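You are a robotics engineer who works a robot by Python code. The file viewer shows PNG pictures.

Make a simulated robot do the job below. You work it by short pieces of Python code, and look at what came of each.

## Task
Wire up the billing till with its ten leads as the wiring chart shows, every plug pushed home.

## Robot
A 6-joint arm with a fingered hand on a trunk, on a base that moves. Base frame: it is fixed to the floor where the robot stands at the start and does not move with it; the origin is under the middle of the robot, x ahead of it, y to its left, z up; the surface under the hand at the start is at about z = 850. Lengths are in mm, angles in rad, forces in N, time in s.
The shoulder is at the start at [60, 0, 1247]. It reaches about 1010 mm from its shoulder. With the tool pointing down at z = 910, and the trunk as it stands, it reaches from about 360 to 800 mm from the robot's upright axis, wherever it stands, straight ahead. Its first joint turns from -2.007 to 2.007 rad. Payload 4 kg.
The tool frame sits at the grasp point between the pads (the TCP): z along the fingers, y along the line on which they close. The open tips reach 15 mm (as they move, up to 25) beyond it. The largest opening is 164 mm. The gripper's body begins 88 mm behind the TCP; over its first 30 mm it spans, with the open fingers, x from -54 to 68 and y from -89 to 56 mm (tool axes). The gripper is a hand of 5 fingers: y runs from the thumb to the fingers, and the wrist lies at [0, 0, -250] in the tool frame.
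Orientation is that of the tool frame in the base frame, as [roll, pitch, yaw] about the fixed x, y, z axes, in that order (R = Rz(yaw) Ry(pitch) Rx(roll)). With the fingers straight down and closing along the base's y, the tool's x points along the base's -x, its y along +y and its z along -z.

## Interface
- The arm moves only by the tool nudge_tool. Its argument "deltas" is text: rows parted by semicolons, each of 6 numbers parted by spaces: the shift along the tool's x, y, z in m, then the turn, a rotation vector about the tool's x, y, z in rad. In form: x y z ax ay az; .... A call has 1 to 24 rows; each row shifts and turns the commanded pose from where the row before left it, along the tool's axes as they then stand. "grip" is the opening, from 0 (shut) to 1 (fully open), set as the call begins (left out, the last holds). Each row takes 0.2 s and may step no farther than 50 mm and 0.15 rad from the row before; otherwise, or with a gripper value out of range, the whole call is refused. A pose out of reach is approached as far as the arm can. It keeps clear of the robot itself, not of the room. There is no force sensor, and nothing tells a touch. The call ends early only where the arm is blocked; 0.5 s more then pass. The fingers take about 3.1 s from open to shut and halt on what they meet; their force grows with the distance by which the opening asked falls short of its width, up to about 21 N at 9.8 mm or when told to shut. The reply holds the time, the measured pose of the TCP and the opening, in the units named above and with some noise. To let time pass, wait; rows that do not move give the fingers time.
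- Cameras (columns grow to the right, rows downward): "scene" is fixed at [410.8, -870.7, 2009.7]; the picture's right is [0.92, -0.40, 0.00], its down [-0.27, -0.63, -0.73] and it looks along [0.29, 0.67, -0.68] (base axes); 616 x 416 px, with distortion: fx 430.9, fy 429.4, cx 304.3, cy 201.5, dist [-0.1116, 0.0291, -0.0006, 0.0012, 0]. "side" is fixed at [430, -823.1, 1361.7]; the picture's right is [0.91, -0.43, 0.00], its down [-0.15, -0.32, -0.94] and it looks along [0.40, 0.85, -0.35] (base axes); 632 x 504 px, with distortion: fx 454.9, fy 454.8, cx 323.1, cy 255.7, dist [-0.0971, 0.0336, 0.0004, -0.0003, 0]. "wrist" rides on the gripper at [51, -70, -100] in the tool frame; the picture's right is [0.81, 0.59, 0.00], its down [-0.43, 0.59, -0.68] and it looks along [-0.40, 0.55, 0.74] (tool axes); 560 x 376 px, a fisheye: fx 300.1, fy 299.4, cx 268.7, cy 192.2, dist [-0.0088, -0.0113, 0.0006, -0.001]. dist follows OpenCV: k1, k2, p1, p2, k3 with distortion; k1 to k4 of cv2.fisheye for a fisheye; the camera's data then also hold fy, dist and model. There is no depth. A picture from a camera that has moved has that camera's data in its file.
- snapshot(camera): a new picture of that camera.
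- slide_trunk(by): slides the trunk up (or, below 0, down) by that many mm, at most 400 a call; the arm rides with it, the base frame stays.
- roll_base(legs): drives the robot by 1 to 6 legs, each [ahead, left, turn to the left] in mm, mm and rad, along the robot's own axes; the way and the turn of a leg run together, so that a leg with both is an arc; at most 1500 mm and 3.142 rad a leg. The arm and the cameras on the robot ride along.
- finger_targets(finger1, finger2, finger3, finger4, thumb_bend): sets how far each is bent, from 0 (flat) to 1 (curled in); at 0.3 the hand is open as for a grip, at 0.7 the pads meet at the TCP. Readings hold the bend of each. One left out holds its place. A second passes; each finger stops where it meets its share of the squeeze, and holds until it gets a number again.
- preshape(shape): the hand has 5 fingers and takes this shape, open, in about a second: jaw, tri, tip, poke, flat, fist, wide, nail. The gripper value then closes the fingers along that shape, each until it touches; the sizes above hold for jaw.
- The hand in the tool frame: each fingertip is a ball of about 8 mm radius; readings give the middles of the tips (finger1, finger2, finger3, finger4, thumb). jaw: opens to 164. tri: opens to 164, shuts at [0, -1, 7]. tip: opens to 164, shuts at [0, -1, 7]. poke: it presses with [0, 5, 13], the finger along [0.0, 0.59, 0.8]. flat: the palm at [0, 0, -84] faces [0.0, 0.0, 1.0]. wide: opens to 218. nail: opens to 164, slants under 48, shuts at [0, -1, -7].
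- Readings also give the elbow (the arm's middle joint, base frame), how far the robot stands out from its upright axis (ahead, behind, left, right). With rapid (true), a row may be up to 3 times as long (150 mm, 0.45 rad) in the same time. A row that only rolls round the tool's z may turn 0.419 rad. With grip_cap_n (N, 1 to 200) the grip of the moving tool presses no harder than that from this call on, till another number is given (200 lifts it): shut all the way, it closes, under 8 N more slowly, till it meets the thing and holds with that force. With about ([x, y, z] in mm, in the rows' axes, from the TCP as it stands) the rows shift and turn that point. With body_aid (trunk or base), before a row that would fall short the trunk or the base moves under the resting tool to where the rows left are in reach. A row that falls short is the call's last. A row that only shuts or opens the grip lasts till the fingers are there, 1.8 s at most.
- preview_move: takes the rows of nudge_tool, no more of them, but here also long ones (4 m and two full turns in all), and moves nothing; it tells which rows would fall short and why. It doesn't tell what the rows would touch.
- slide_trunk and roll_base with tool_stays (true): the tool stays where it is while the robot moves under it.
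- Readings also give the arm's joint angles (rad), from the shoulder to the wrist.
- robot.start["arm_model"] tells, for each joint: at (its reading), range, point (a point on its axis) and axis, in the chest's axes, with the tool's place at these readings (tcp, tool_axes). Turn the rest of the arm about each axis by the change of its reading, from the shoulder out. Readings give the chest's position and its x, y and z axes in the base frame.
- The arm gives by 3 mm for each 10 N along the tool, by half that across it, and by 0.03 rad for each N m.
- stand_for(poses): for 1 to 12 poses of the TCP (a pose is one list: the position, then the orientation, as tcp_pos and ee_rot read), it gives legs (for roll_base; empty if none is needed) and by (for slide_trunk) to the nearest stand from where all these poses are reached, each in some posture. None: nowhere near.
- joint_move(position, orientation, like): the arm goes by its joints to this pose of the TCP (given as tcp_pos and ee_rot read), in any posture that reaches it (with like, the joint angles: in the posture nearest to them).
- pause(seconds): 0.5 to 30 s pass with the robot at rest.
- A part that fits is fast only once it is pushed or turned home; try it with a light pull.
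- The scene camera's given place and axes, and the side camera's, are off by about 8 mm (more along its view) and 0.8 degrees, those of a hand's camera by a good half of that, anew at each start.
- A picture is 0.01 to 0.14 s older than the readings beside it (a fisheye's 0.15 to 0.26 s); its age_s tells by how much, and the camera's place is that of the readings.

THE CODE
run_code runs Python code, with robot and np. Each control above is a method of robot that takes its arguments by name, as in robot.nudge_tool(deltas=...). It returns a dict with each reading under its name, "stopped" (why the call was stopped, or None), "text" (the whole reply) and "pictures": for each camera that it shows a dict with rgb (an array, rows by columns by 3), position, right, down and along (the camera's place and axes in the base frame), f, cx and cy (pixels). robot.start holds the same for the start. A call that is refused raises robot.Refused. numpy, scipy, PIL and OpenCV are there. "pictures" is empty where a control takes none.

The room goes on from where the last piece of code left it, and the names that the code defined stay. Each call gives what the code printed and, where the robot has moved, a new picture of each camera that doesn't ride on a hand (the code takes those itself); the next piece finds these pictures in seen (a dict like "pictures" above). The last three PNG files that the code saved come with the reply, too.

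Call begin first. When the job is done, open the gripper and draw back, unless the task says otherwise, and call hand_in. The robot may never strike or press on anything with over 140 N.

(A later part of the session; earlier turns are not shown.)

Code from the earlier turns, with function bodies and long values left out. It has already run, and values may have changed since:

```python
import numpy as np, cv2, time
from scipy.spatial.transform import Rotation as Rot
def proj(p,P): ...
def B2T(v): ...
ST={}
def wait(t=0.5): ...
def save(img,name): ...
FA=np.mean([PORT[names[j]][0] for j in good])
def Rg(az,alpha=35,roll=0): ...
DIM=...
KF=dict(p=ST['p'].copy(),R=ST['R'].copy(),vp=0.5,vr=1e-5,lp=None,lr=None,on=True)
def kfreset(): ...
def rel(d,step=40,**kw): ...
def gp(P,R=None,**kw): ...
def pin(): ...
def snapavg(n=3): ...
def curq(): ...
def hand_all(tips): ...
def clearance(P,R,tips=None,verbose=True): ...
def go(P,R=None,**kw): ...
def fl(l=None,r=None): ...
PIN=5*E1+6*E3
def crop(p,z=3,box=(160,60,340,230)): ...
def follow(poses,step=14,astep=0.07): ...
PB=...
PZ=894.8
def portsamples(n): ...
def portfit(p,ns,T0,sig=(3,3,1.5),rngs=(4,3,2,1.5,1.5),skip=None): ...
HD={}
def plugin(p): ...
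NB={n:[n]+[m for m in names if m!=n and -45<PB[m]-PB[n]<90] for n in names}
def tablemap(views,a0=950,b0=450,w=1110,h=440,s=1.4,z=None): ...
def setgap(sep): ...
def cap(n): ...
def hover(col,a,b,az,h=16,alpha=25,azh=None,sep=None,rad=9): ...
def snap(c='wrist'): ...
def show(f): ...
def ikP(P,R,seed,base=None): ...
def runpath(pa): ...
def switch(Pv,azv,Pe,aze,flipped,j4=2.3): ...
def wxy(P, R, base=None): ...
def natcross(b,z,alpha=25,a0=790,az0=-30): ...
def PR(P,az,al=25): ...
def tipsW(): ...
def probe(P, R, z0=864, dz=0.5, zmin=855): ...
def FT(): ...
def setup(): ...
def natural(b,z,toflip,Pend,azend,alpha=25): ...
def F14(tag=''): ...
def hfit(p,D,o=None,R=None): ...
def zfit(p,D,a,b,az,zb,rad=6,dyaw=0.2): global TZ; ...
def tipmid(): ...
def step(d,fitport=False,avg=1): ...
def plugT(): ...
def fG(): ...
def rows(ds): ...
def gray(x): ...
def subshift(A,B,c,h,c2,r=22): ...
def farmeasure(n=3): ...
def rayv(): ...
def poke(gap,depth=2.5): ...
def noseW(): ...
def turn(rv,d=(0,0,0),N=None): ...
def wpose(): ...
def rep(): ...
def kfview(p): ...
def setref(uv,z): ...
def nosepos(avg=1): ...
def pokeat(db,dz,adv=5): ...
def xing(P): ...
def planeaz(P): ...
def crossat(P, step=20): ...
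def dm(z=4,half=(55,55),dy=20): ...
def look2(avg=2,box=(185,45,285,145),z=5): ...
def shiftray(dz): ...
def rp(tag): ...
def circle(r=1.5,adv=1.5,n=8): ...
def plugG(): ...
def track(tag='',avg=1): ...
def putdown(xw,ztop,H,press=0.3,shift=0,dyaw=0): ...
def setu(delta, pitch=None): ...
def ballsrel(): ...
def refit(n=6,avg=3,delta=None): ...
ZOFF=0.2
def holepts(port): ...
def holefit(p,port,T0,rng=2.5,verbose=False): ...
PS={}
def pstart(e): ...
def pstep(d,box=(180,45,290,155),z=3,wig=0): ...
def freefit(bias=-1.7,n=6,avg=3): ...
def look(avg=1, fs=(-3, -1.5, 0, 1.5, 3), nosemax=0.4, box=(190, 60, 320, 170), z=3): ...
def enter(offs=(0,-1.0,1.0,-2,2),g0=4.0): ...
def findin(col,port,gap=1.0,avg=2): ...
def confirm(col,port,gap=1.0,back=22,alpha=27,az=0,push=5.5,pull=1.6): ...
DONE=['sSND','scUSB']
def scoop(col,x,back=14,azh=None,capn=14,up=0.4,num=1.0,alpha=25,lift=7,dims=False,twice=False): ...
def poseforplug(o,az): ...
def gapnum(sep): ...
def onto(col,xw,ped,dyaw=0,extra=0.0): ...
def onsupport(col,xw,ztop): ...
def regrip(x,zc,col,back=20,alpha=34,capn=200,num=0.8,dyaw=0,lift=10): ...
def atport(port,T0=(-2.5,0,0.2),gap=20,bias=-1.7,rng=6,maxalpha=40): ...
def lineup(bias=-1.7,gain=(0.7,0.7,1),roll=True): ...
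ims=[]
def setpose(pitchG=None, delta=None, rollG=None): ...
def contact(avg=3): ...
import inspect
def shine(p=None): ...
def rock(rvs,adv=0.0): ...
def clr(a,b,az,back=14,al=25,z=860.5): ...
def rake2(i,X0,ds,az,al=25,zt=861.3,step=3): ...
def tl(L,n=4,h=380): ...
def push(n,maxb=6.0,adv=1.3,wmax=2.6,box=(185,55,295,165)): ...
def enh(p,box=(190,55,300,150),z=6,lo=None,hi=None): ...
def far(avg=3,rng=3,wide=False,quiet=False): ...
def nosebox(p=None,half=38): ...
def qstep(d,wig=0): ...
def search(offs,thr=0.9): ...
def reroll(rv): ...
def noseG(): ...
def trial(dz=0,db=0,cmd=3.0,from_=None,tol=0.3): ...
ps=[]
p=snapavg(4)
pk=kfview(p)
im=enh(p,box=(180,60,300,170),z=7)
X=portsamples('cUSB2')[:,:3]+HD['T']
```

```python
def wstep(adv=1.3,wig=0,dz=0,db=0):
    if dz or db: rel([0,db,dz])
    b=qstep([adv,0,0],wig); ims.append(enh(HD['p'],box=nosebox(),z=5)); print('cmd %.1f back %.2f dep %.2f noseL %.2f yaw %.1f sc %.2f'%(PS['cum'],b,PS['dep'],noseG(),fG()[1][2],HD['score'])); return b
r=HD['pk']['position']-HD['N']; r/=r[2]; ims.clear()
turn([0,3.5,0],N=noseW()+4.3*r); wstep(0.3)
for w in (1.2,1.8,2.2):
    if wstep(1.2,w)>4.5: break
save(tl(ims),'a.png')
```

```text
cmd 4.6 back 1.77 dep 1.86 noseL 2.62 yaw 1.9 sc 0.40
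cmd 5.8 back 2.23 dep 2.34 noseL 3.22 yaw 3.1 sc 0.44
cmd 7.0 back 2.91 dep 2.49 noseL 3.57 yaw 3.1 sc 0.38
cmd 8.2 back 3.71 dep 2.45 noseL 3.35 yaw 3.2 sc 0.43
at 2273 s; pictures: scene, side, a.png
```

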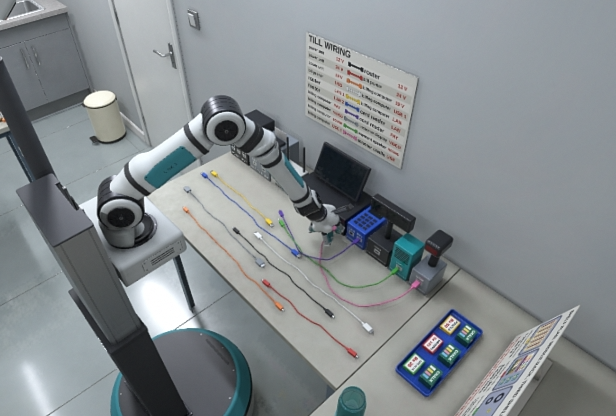

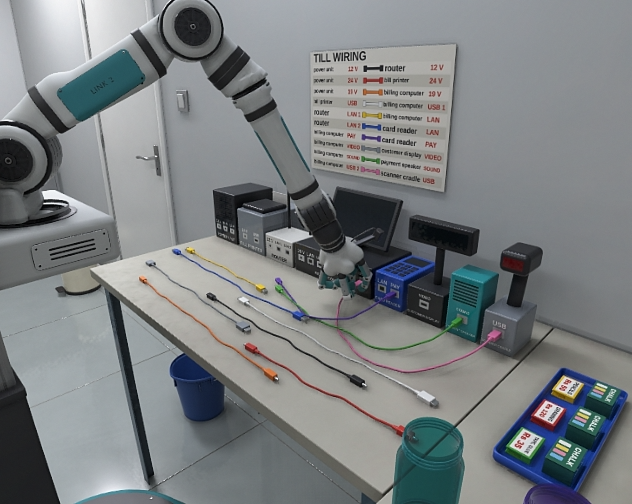

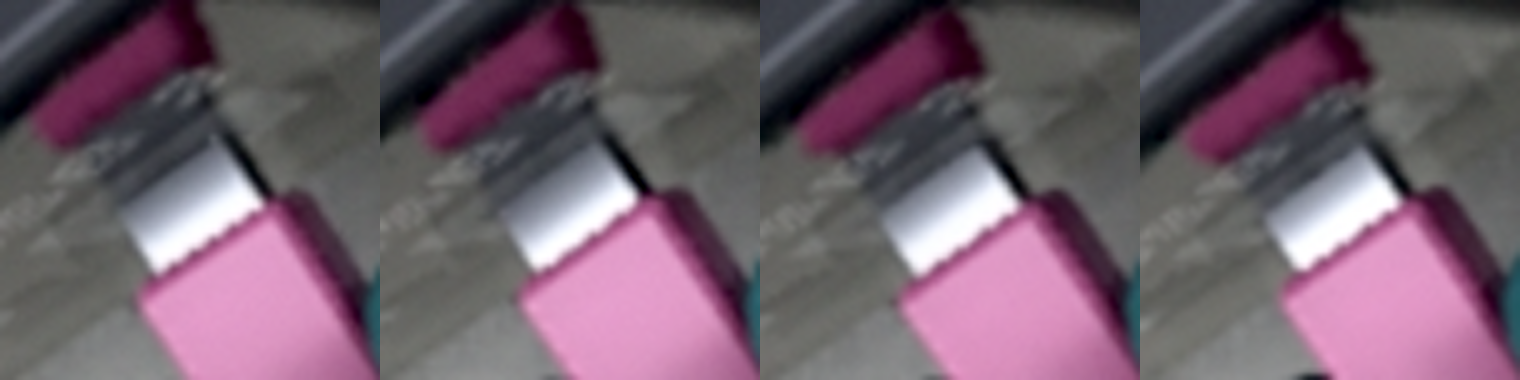

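```python
ims.clear(); wstep(1.1,2.6,db=0.5)
for w in (2.6,2.6,2.6):
    if wstep(1.1,w)>5.8: break
F14(); save(tl(ims),'a.png')
```

```text
cmd 9.3 back 4.29 dep 2.65 noseL 3.29 yaw 1.5 sc 0.44
cmd 10.4 back 4.80 dep 2.96 noseL 3.21 yaw 1.4 sc 0.46
cmd 11.5 back 5.06 dep 3.66 noseL 2.68 yaw 0.4 sc 0.45
cmd 12.6 back 5.57 dep 3.97 noseL 2.64 yaw -0.6 sc 0.37
 t2284.0 [-15.5   1.1   6.2] [13.1  1.8  5.2] 0.67 0.69
at 2284 s; pictures: scene, side, a.png
```

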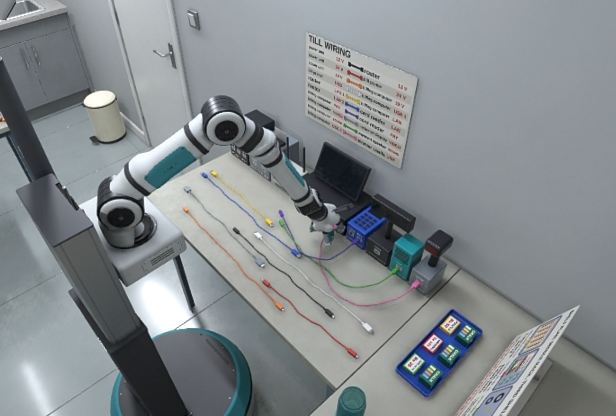

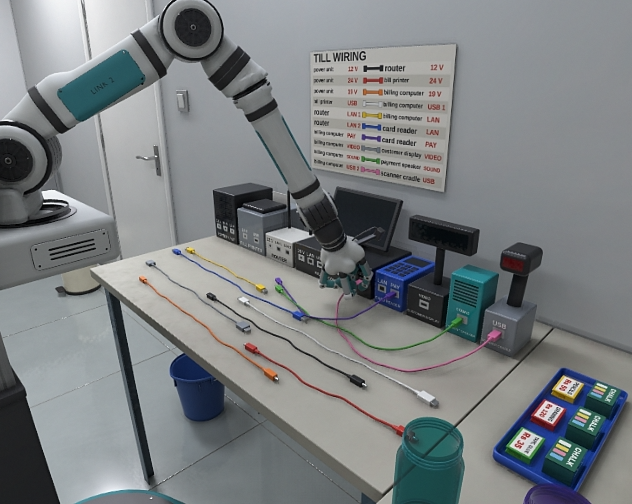

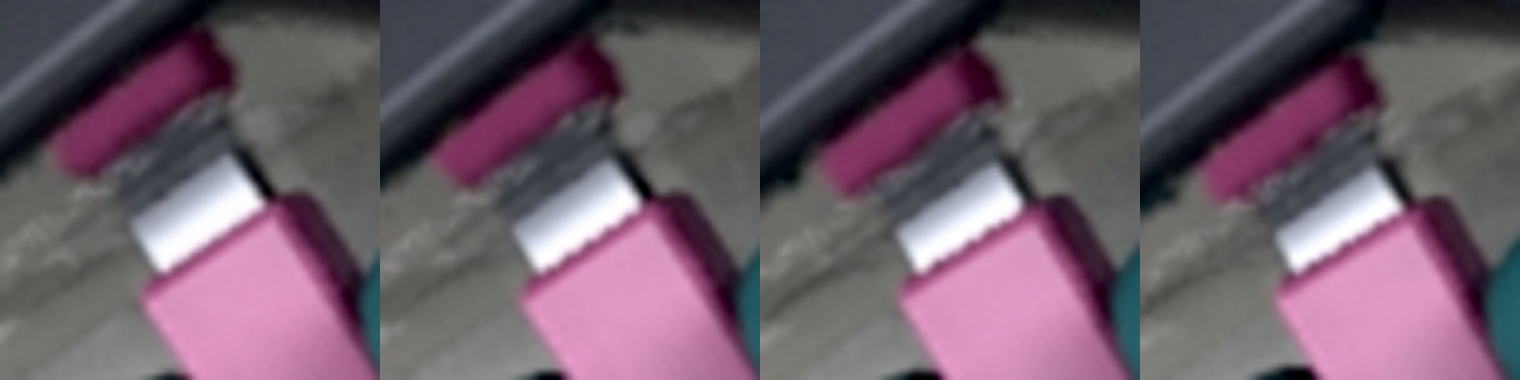

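```python
ims.clear(); rock([(0,3,0),(0,-3,0)],0.3); wstep(0.3)
for w in (2.6,2.6,2.4):
    if wstep(0.9,w)>6.8: break
F14(); save(tl(ims),'a.png')
```

```text
cmd 13.2 back 5.65 dep 4.44 noseL 2.08 yaw -1.6 sc 0.43
cmd 14.1 back 6.51 dep 4.01 noseL 2.78 yaw -1.0 sc 0.43
cmd 15.0 back 6.87 dep 4.35 noseL 2.78 yaw -1.0 sc 0.41
 t2292.1 [-15.4   2.1   7.1] [13.1  1.8  5.2] 0.67 0.69
at 2292 s; pictures: scene, side, a.png
```

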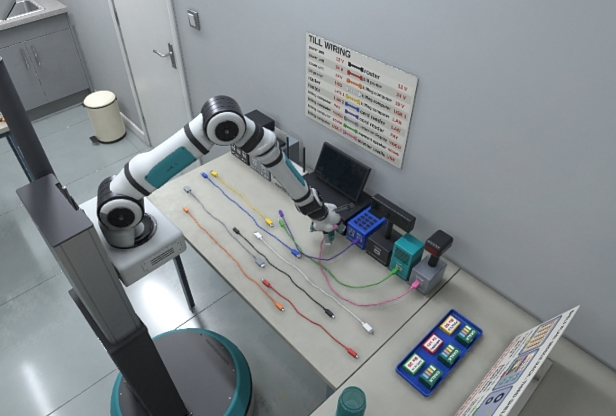

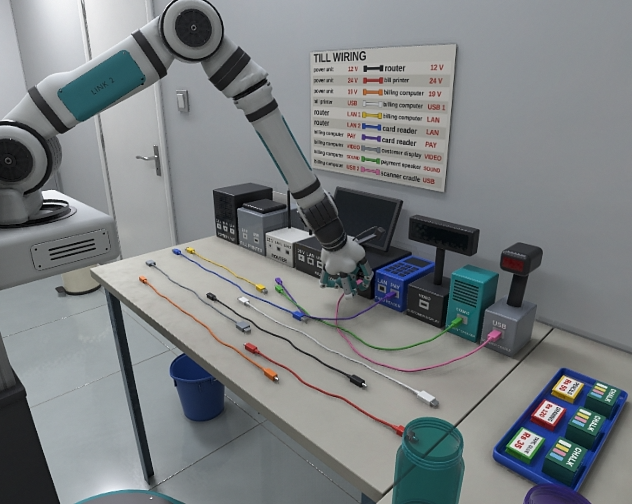

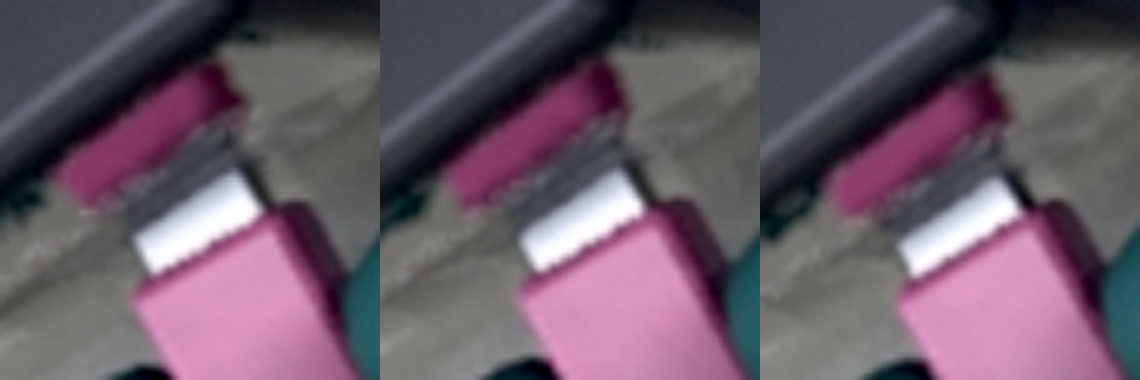

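```python
ims.clear(); wstep(0.01,0,dz=1.5); wstep(0.01,0,dz=1.5); wstep(0.01,2.0); F14(); save(tl(ims),'a.png')
```

```text
cmd 15.0 back 6.89 dep 4.33 noseL 2.23 yaw -2.3 sc 0.43
cmd 15.0 back 6.84 dep 4.42 noseL 1.38 yaw -4.5 sc 0.38
cmd 15.0 back 6.24 dep 5.36 noseL 1.92 yaw -2.2 sc 0.40
 t2297.5 [-14.8   1.    5.6] [13.1  1.8  5.2] 0.68 0.69
at 2298 s; pictures: scene, side, a.png
```

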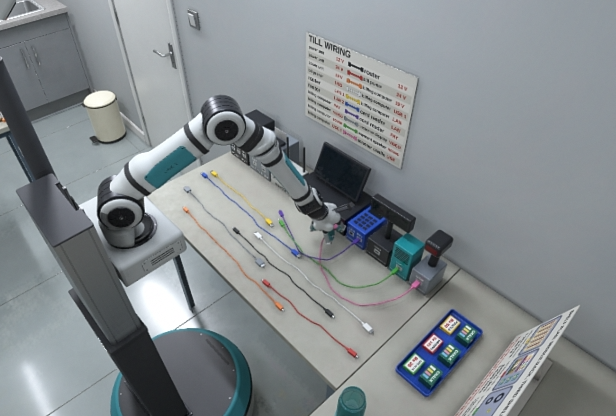

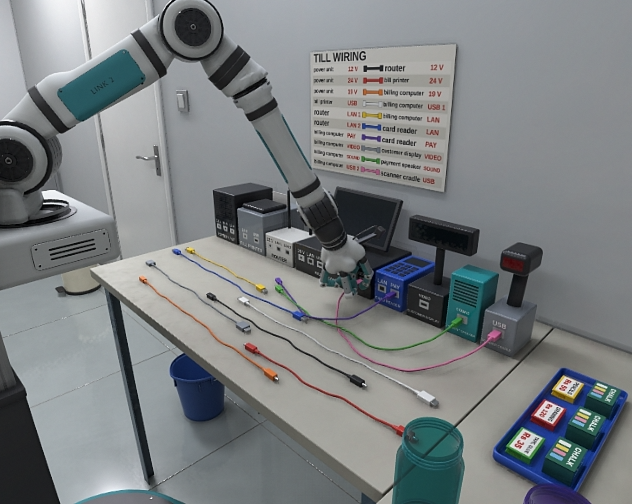

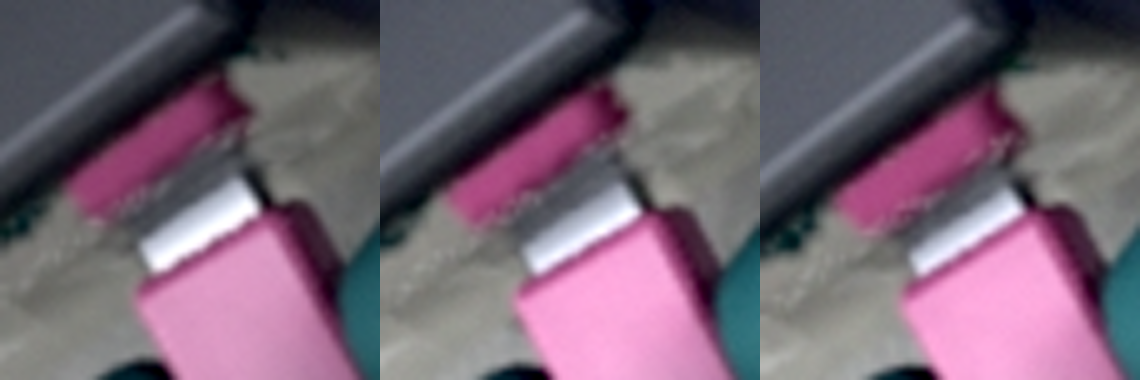

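```python
ims.clear()
for w in (2.6,2.6,2.6,2.4):
    if wstep(0.8,w)>7.2: break
F14(); save(tl(ims),'a.png')
```

```text
cmd 15.8 back 6.65 dep 5.52 noseL 2.17 yaw -1.4 sc 0.41
cmd 16.6 back 6.59 dep 6.42 noseL 1.86 yaw -1.9 sc 0.35
cmd 17.4 back 6.72 dep 7.01 noseL 1.91 yaw -1.8 sc 0.25
cmd 18.2 back 8.62 dep 4.87 noseL 2.13 yaw -1.3 sc 0.26
 t2308.8 [-13.9   1.1   6.8] [14.9  1.   5.8] 0.68 0.68
at 2309 s; pictures: scene, side, a.png
```

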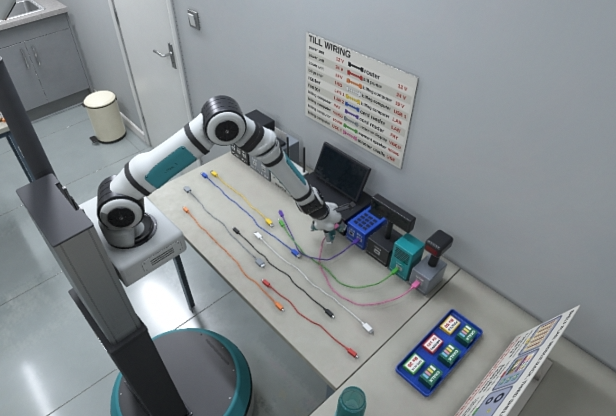

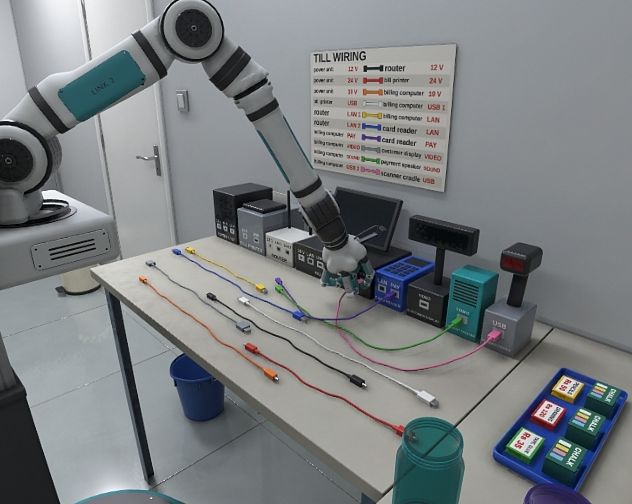

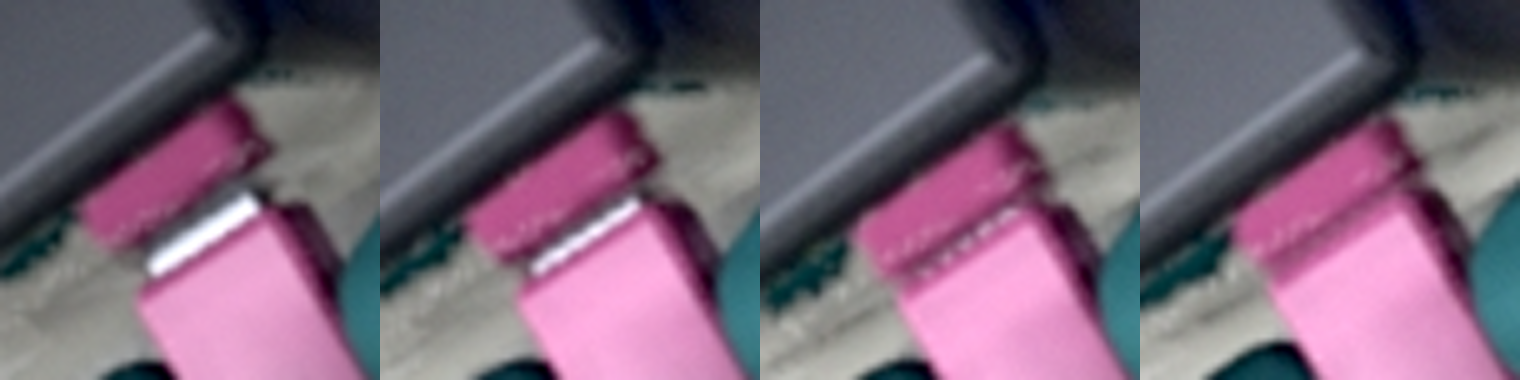

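```python
ims.clear(); bx=nosebox()
circle(2.2,0.6); wait(); ims.append(enh(snapavg(2),box=bx,z=5)); circle(1.6,0.5); wait(); ims.append(enh(snapavg(2),box=bx,z=5)); F14()
rel([-5,0,-1.2],step=2); wait(); F14(); ims.append(enh(snapavg(2),box=bx,z=5)); rel([-4,0,-1.0],step=2); wait(); F14(); ims.append(enh(snapavg(2),box=bx,z=5)); save(tl(ims),'a.png')
```

```text
t2315.4 [-13.9   1.1   6.8] [13.9  2.1  5.2] 0.68 0.68
 t2316.7 [-13.8  -0.3   6.8] [14.   0.1  5.7] 0.68 0.68
 t2318.6 [-14.1  -2.3   7. ] [14.2 -4.3  6.3] 0.67 0.67
at 2319 s; pictures: scene, side, a.png
```

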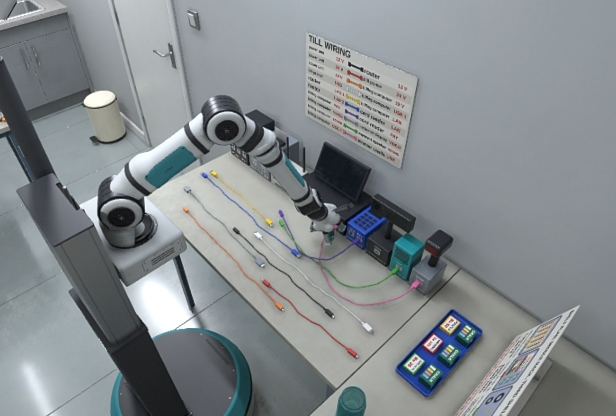

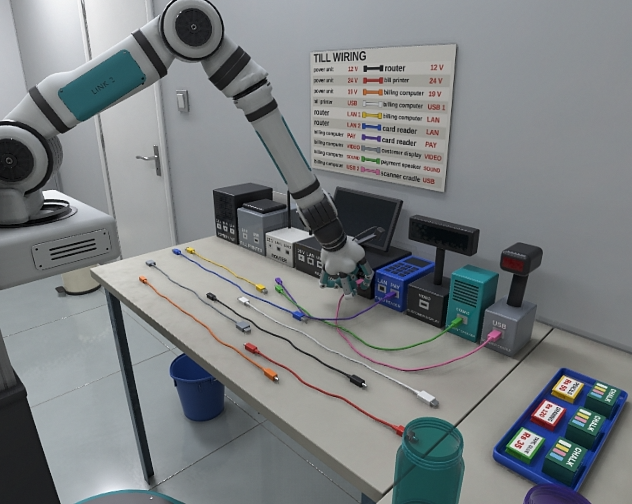

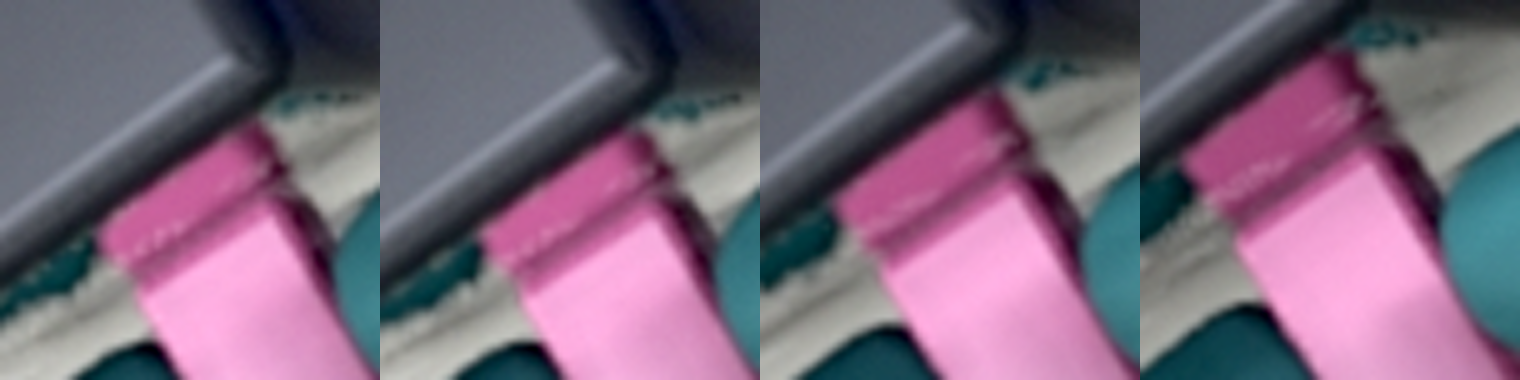

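```python
def release(col,tag,fwd=0):
    if fwd: rel([fwd,0,0])
    cap(14); v=gapnum(DIM[col][1]+21.5); fl(v,v); wait(1); rel([-14,0,0],step=4); rel([-10,0,22],step=10); KF['on']=True; wait(); kfreset(); p=snapavg(2)
    DONE.append(tag); print(DONE); return enh(p,box=(160,10,300,150),z=3)
im=release('pink','cUSB2',1.0)
go([830,-200,960],Rg(30,25,0)); wait(); v1=kfview(snapavg(2)); go([800,-90,960],Rg(45,25,0)); wait(); v2=kfview(snapavg(2))
save(tl([im,tablemap([v1,v2],a0=940,b0=40,w=400,h=230,s=2.4)],h=552),'a.png')
```

```text
['sSND', 'scUSB', 'purpleR', 'cUSB2']
at 2330 s; pictures: scene, side, a.png
```

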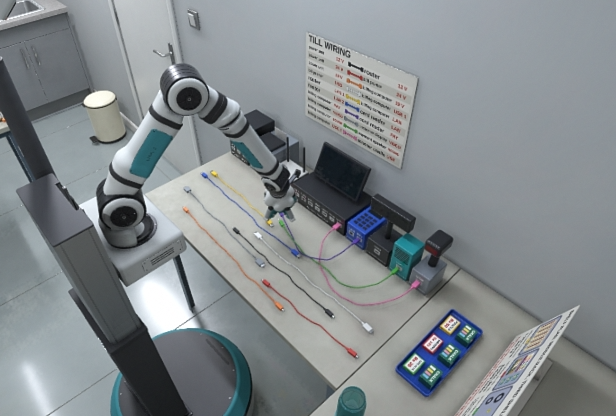

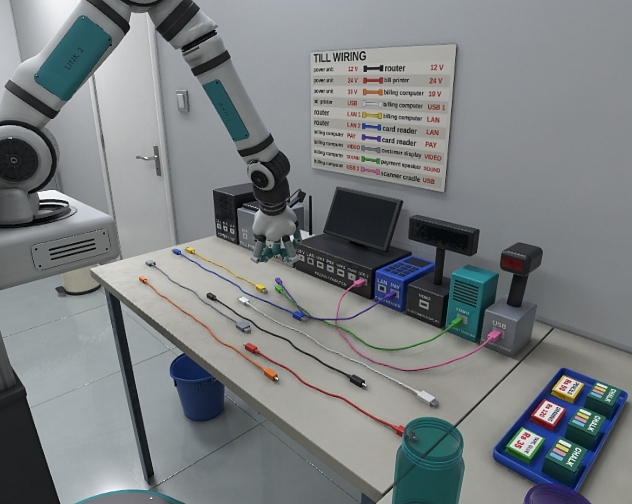

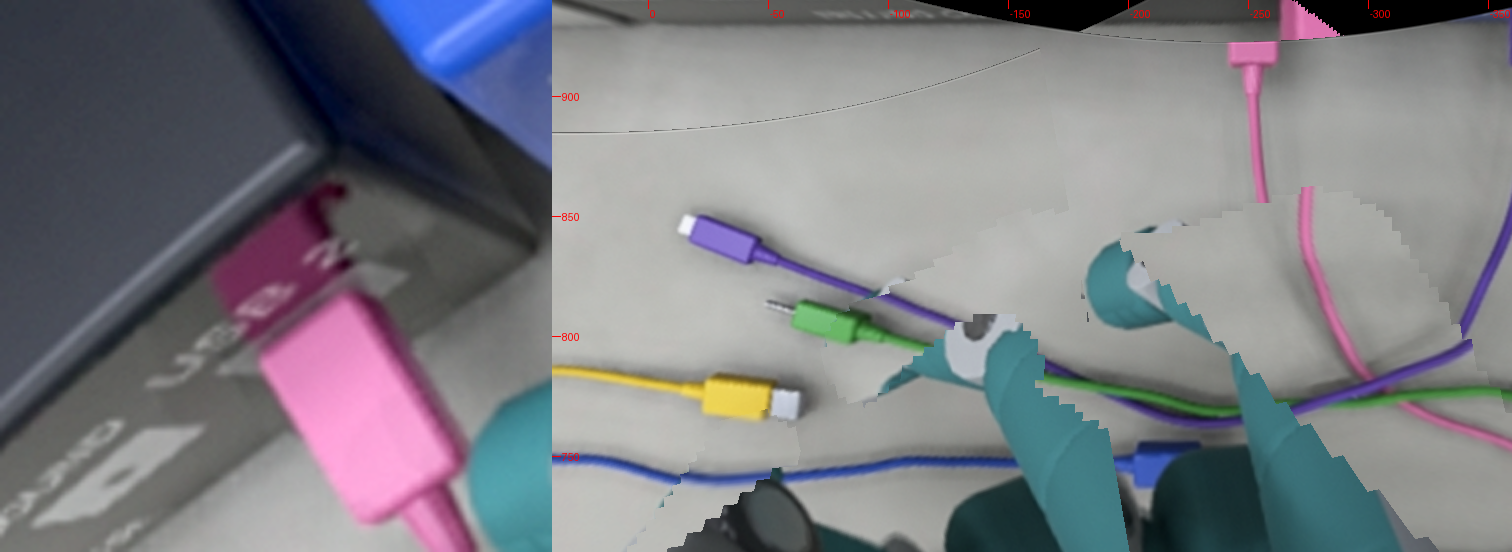

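```python
VV=[]
for P,az,al in (([880,-175,905],5,35),([860,-175,935],5,35),([850,-140,900],20,38)):
    go(P,Rg(az,al,0)); wait(); VV.append(kfview(snapavg(3)))
for p in VV:
    T,s=holefit(p,'cVID',[-3,0.5,0.2],3)
    out=[]
    for dz in (-3,0,3):
        r=p['position']-np.array([FA,PB['cVID'],PZ]); r/=r[2]
        T2=portfit(p,['cUSB1','cPAY','cVID','cSND'],T+r*dz,sig=(4,4,4),rngs=(4,3,2,1.5,1.5,1.5)); T2=np.array(T2[0] if isinstance(T2,tuple) else T2); out.append(T2.round(1))
    print(T.round(1),r.round(2),out)
save(tl([p['rgb'] for p in VV],3),'a.png')
```

```text
[-5.1  1.6  0.2] [-0.5  -0.37  1.  ] [array([-3.8,  2.2, -2.2]), array([-3.8,  2.2, -2.2]), array([-3.8,  2.2, -2.1])]
[-4.7  1.2  0.2] [-0.53 -0.3   1.  ] [array([-4.1,  1.5, -1.5]), array([-4.2,  1.5, -1.5]), array([-4.2,  1.4, -1.4])]
[-1.7  2.5  0.2] [-0.7  -0.12  1.  ] [array([-2.6,  2.8,  1.2]), array([-3.4,  2. ,  2.3]), array([-3.8,  1.6,  3. ])]
at 2338 s; pictures: scene, side, a.png
```

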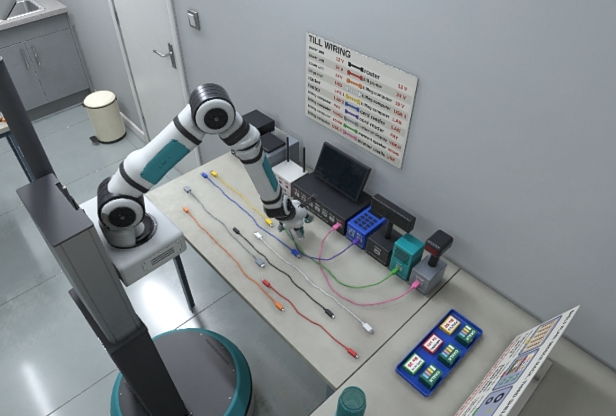

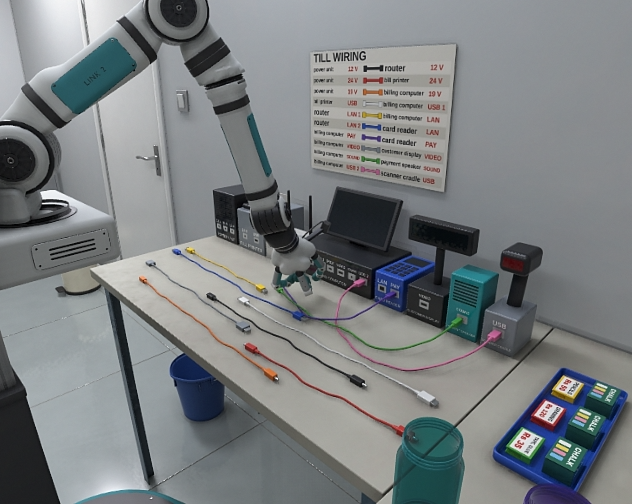

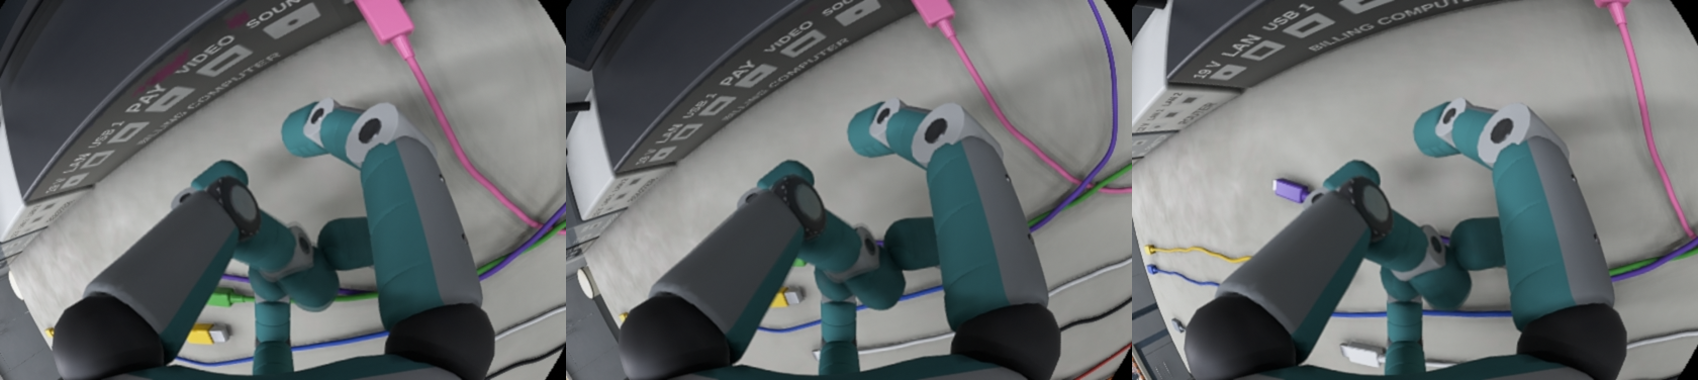

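```python
go([810,-100,910],Rg(65,25,0))
pg,xg,img=hover('green',810,-61,75,h=22,sep=33)
pp,xp,imp=hover('purple',845,-20,71,sep=33)
save(tl([img,imp,crop(pp,2)]),'a.png'); print(curq(), clr(xp[0],xp[1],np.degrees(xp[2])))
```

```text
gap 0.656 [  5.2 -16.5   7.3   5.8  18.    6.5]
plug [812.04 -62.7 ] 72.66485778061858 score 0.54
gap 0.656 [  5.6 -17.8   6.7   5.3  17.8   6.9]
plug [847.27 -18.28] 68.47517225419796 score 0.61
[0.27 0.88 1.78 0.84 0.6  0.93] 41.4
at 2350 s; pictures: scene, side, a.png
```

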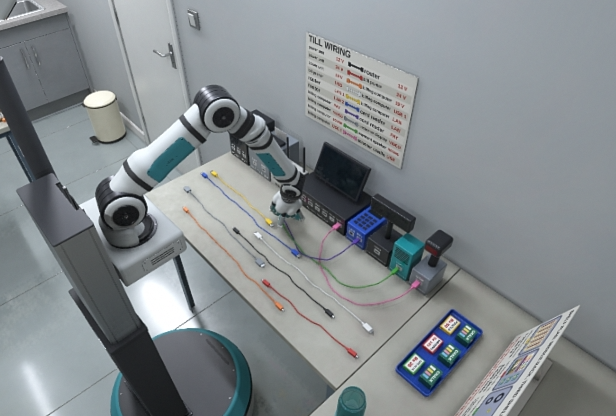

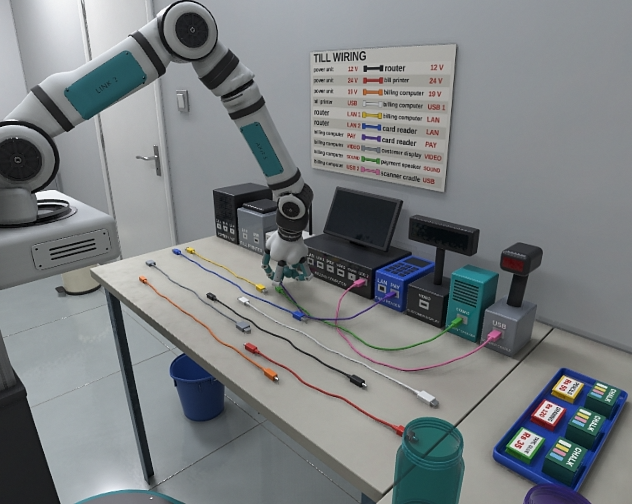

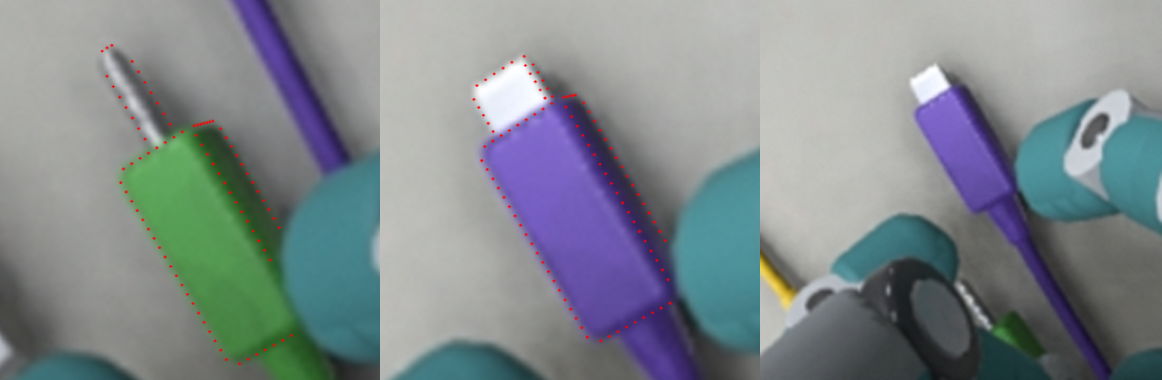

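```python
P=np.array([xp[0]-15*np.cos(xp[2]),xp[1]-15*np.sin(xp[2]),860.5])
for al in (15,20,25,30): clearance(P,Rg(68.5,al,0))
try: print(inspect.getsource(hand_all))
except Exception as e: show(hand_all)
tips=np.array(ST['r']['fingertips'])
for al in (18,25):
    R=Rg(68.5,al,0); H=hand_all(tips)
    print(type(H),len(H)); break
print(H[:3] if isinstance(H,list) else [np.shape(h) for h in H])
```

```text
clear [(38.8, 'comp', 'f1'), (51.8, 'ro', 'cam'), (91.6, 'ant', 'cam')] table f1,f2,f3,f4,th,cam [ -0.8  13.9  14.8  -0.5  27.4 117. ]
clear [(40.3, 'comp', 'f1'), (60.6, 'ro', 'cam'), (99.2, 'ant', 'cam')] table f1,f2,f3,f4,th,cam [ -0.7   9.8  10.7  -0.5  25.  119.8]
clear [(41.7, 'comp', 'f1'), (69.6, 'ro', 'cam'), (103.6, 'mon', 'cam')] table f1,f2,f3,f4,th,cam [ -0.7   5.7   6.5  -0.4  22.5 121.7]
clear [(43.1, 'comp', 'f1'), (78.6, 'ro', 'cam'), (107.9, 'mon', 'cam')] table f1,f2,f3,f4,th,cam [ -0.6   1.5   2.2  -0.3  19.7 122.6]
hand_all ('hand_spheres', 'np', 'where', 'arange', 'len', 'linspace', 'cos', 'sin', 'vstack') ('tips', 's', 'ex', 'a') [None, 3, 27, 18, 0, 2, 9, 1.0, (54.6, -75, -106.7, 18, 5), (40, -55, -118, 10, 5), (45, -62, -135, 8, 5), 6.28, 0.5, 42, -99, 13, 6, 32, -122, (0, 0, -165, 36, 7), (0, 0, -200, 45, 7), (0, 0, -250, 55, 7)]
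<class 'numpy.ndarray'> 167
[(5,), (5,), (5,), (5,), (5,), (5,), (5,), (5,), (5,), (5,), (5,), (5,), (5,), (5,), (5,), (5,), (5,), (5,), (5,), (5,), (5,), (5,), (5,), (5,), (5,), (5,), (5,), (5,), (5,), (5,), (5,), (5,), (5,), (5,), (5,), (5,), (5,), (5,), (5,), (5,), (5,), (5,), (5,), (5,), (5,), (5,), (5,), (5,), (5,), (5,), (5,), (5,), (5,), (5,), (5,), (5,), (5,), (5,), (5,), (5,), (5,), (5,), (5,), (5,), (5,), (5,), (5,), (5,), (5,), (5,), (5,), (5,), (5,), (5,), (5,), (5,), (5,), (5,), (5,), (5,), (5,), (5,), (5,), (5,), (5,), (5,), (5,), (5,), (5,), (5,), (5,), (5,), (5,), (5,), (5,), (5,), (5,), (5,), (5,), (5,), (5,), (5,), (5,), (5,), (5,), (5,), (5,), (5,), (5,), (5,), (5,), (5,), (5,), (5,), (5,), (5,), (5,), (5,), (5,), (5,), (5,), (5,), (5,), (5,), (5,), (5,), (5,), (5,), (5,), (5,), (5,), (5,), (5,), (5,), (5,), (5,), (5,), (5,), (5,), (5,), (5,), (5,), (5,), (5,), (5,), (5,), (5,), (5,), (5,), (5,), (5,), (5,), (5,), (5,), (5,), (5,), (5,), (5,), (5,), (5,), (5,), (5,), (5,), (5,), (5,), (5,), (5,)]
at 2350 s; pictures: none, as the robot has not moved
```

```python
def quickonto(col,xw,ped,dyaw=0,shift=0,extra=0):
    ztop=852.3+DIM[ped][2]+extra; H=DIM[col][2]; az=np.degrees(xw[2])
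    o=np.array([xw[0]+shift*np.cos(xw[2]),xw[1]+shift*np.sin(xw[2]),ztop+H/2]); x,R=poseforplug(o,az+dyaw)
    poses=[]
    if KF['p'][2]<x[2]+4: poses.append((np.r_[KF['p'][:2],x[2]+4.5],KF['R']))
    follow(poses+[(x+[0,0,4.5],R),(x+[0,0,4],R),(x+[0,0,1.5],R),(x+[0,0,-0.2],R)],step=10,astep=0.06); ims.append(crop(snap(),2))
    cap(4); v=gapnum(DIM[col][1]+21); fl(v,v); wait(1); F14('open')
    return onsupport(col,xw,ztop)
ims.clear(); im1=scoop('purple',xp,back=15,lift=14,alpha=17)
try:
    assert HD['score']>0.2
    xs,zc,im2=quickonto('purple',xg,'green',dyaw=-3,shift=2); L=[im1]+ims+[im2]
except Exception as ex:
    print('EX',ex); L=[im1]+ims
save(tl(L,5,380),'a.png')
```

```text
touch at 861.0 read 859.8 [-1.3 -0.7 -0.4  1.4 -1.1 -0.6]
[  5.3 -16.9   7.    5.6  17.6   7. ]
front centre rel pinch (f,l,u) [14.97 -0.48 -2.18] roll,pitch(down+),yaw [-0.01 -7.95  0.48]
light t2361.7 [-13.1  -4.    6.4] [13.5 -5.2  6.9] 0.67 0.67
curl t2364.4 [-11.4  -3.2   6.5] [12.  -3.1  7.2] 0.68 0.68
lift t2366.2 [-11.4  -3.2   6.5] [13.6 -2.7  6.8] 0.68 0.68
(array([13.15,  2.3 , -4.93]), array([ 2.4, -6.3,  2.5])) balls [-14.4  -2.5   5.2] sc 0.46
open t2371.6 [-17.   -5.2   6.6] [17.4 -6.1  8.6] 0.65 0.65
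on support [812.4 -61.3] 68.0 sc 0.41 | free [812.1 -61.1 865.2] [ 3.   4.4 69.8] zc 866.6 nominal 865.7 sc 0.50
at 2373 s; pictures: scene, side, a.png
```

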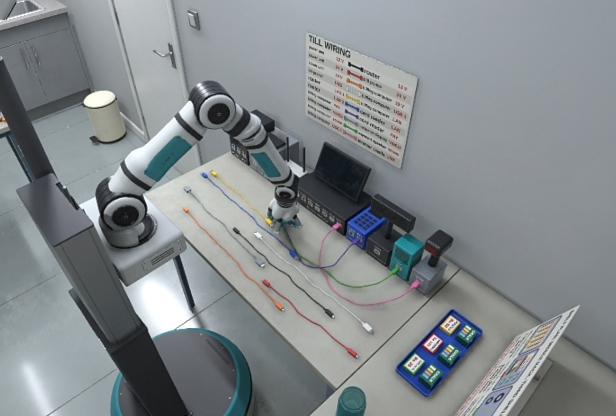

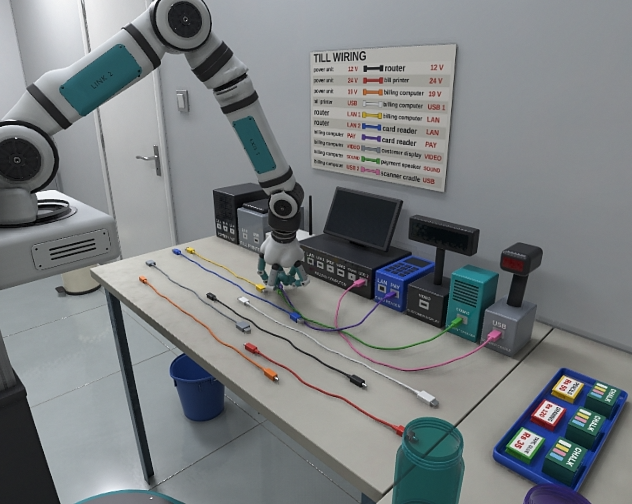

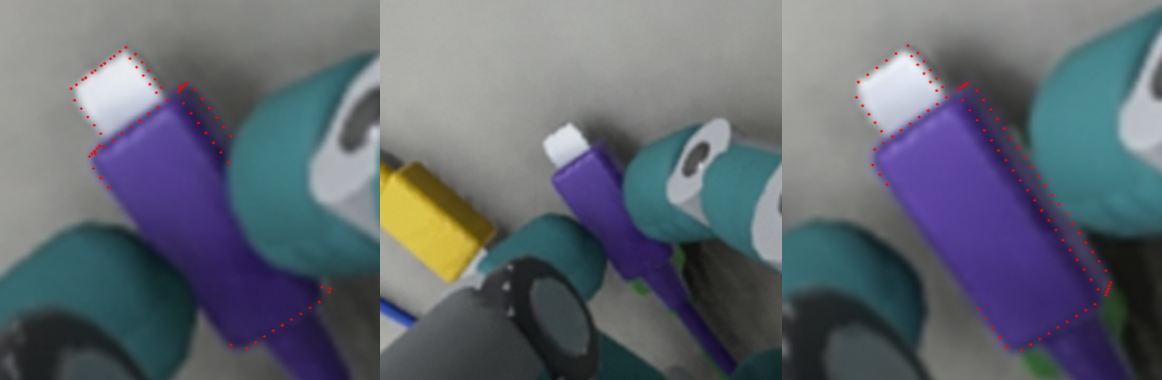

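```python
im=regrip(np.array([812.3,-61.2,np.radians(69)]),865.9,'purple',back=20,alpha=32)
save(im,'a.png'); print(curq())
```

```text
down t2375.6 [-17.   -5.2   6.6] [17.4 -6.1  8.6] 0.65 0.65
light t2378.7 [-14.1  -4.9   6.9] [12.8 -3.8  8. ] 0.66 0.67
sq t2380.8 [-12.8  -3.2   6.1] [12.4 -2.5  6.3] 0.68 0.68
lift t2384.9 [-12.   -1.5   6.4] [12.  -0.5  6.6] 0.68 0.69
(array([15.83,  1.82, -1.44]), array([ 3.2, 11.6,  1. ])) balls [-18.7  -1.7  -4.5] sc 0.57
[0.41 0.88 1.87 1.02 0.67 0.66]
at 2385 s; pictures: scene, side, a.png
```

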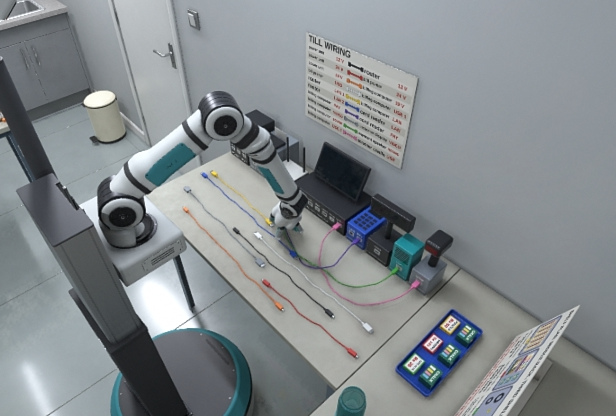

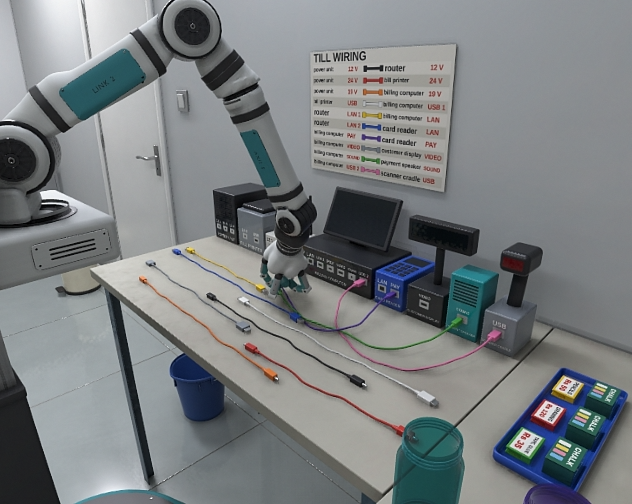

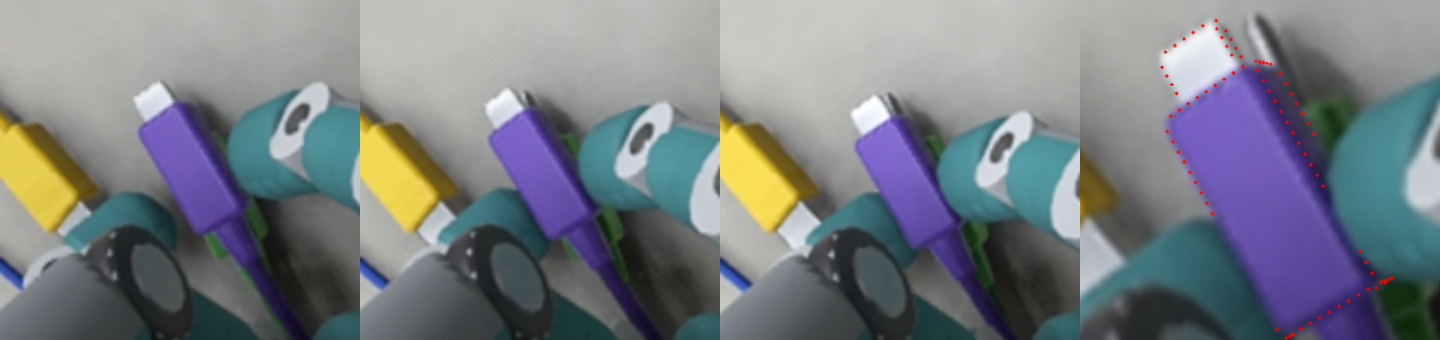

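```python
def portz(p=None,ns=None,verbose=True):
    p=HD['pk'] if p is None else p; port=HD['port']; ns=NB[port] if ns is None else ns
    r=p['position']-np.array([FA,PB[port],PZ]); r/=r[2]; out=[]
    for dz in (-2.5,0,2.5):
        T2=portfit(p,ns,HD['T']+r*dz,sig=(4,4,4),rngs=(4,3,2,1.5,1.5,1.5)); out.append(np.array(T2[0] if isinstance(T2,tuple) else T2))
    if verbose: print('port free z',np.round(out,1).tolist())
    return np.median(out,0)
def atport(port,T0=(-3.5,1.0,0.2),gap=20,rng=5,maxalpha=40):
    HD['port']=port; HD['T']=np.array([T0[0],T0[1],ZOFF],float); KF['on']=True
    ot,Rt=plugT(); G=Rg(0,25,0); e=np.degrees(Rot.from_matrix(G@Rt).as_euler('xyz'))
    R=Rg(-e[2],min(25+e[1],maxalpha),0); N=np.array([FA-gap,PB[port],PZ])+HD['T']
    x=N-R@(ot+Rt[:,0]*HD['D'][3])
    print('clear at home %.1f'%clearance(x+R@PIN+[gap+HD['D'][3]+3,0,0],R,verbose=False),ikP(x+R@PIN,R,curq()))
    go(x+R@PIN-[7,0,0],R,step=10,astep=0.06); gp(x+R@PIN,R,step=3); wait()
    return far(rng=rng)
setpose(11,-0.6,0); print(ikP([890,-135.5,894],Rg(0,36,0),curq()))
ims.clear(); P0=pin()
follow([PR([P0[0],P0[1]-3,903],66,33),PR([835,-100,908],35,35),PR([862,-130,900],5,36)],step=14); wait(); track('carried')
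ZOFF=-1.8; e=atport('cPAY'); portz(); L=[ims[0],HD['im']]
save(tl(L),'a.png')
```

```text
set (array([16.18,  3.46, -5.35]), array([ 0.2, 11. ,  1.8])) balls [-19.9  -2.9  -0.6]
[0.27 0.82 2.   2.7  0.32 0.23]
carried (array([16.28,  3.72, -5.37]), array([ 0.3, 11. ,  2.6])) sc 0.43
clear at home 11.8 [0.25 0.81 2.01 2.81 0.31 0.18]
far: nose-port [-19.31  -1.     0.4 ] T [-3.8  2.4 -1.8] hole 0.41 edge-hole [ 0.2 -0.1] rpy [-0.2  0.   0.4] sc 0.41
port free z [[-3.4, 2.6, -2.6], [-3.4, 2.6, -2.5], [-3.5, 2.6, -2.5]]
at 2393 s; pictures: scene, side, a.png
```

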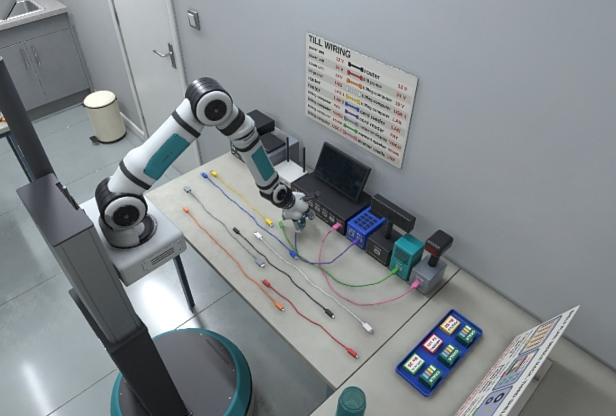

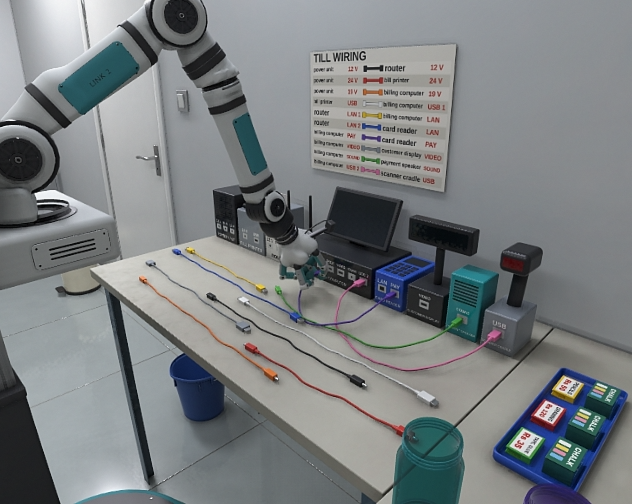

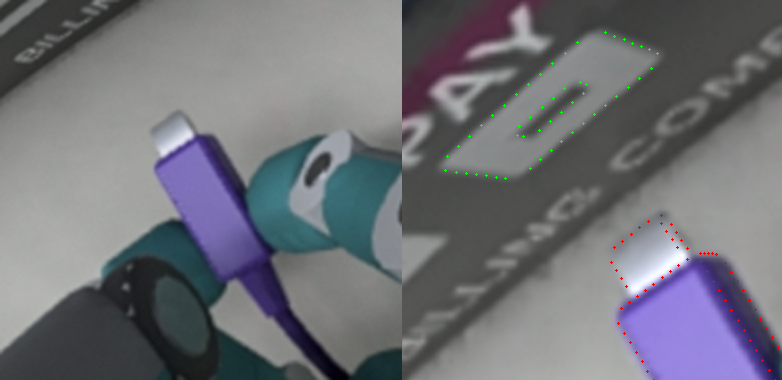

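```python
def trial(dz=0,db=0,cmd=3.0,from_=None):
    cur=PS['cum'] if from_ is None else from_
    KF['on']=False; e=HD['err']; r=HD['pk']['position']-HD['N']; r/=r[2]; tb=db+r[1]*dz
    zc=noseW()[2]-PZ-ZOFF; mv=[min(-14-cur,0),tb-PS.get('tb',e[1]),dz-zc]
    if from_ is not None: mv[1]=tb-e[1]
    if cur>-1: rel([-3-cur,0,0],step=3); mv[0]=-11
    rel(mv,step=4); rel([-9.5-min(cur,-14),0,0],step=4); wait(); e=far(rng=2.5,quiet=True); es=[e[1]-tb]
    rel([max(-e[0]-5.5,2),0.65*(tb-e[1]),0],step=3); wait(); e=far(rng=1.5,quiet=True); es.append(e[1]-tb)
    PS['tb']=tb; PS.update(f0=fG()[0][0],cum=e[0]); l0=noseG()
    b0=qstep([-e[0]-1.2,0.55*(tb-e[1]),0]); PS['f0']-=b0/2*(b0<0.4)
    b1=qstep([cmd-1.5+1.2,0,0]); l1=noseG(); b2=qstep([1.5,0,0]) if b1<1.2 else 9
    ims.append(enh(HD['p'],box=nosebox(),z=5))
    print('trial dz %.1f db %.1f | berr'%(dz,db),np.round(es,2),'back %.2f %.2f %.2f'%(b0,b1,b2),'nose left %.2f %.2f'%(l1-l0,noseG()-l0),'sc %.2f'%HD['score']); return b2
ZOFF=-2.5; ims.clear(); e=far(); r=search([0,-1.1,1.1],thr=1.05); print(r); save(tl(ims),'a.png')
```

```text
far: nose-port [-19.64  -1.24   1.1 ] T [-3.5  2.6 -2.5] hole 0.41 edge-hole [ 0.2 -0.1] rpy [-0.2  0.   0.4] sc 0.39
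trial dz 0.0 db 0.0 | berr [-0.03  0.48] back 0.01 1.03 2.40 nose left 0.05 0.17 sc 0.36
trial dz -1.1 db 0.0 | berr [0.93 0.67] back 0.08 1.02 1.52 nose left -0.38 0.21 sc 0.41
trial dz 1.1 db 0.0 | berr [0.43 0.33] back -0.02 1.33 9.00 nose left 0.40 0.40 sc 0.41
None
at 2422 s; pictures: scene, side, a.png
```

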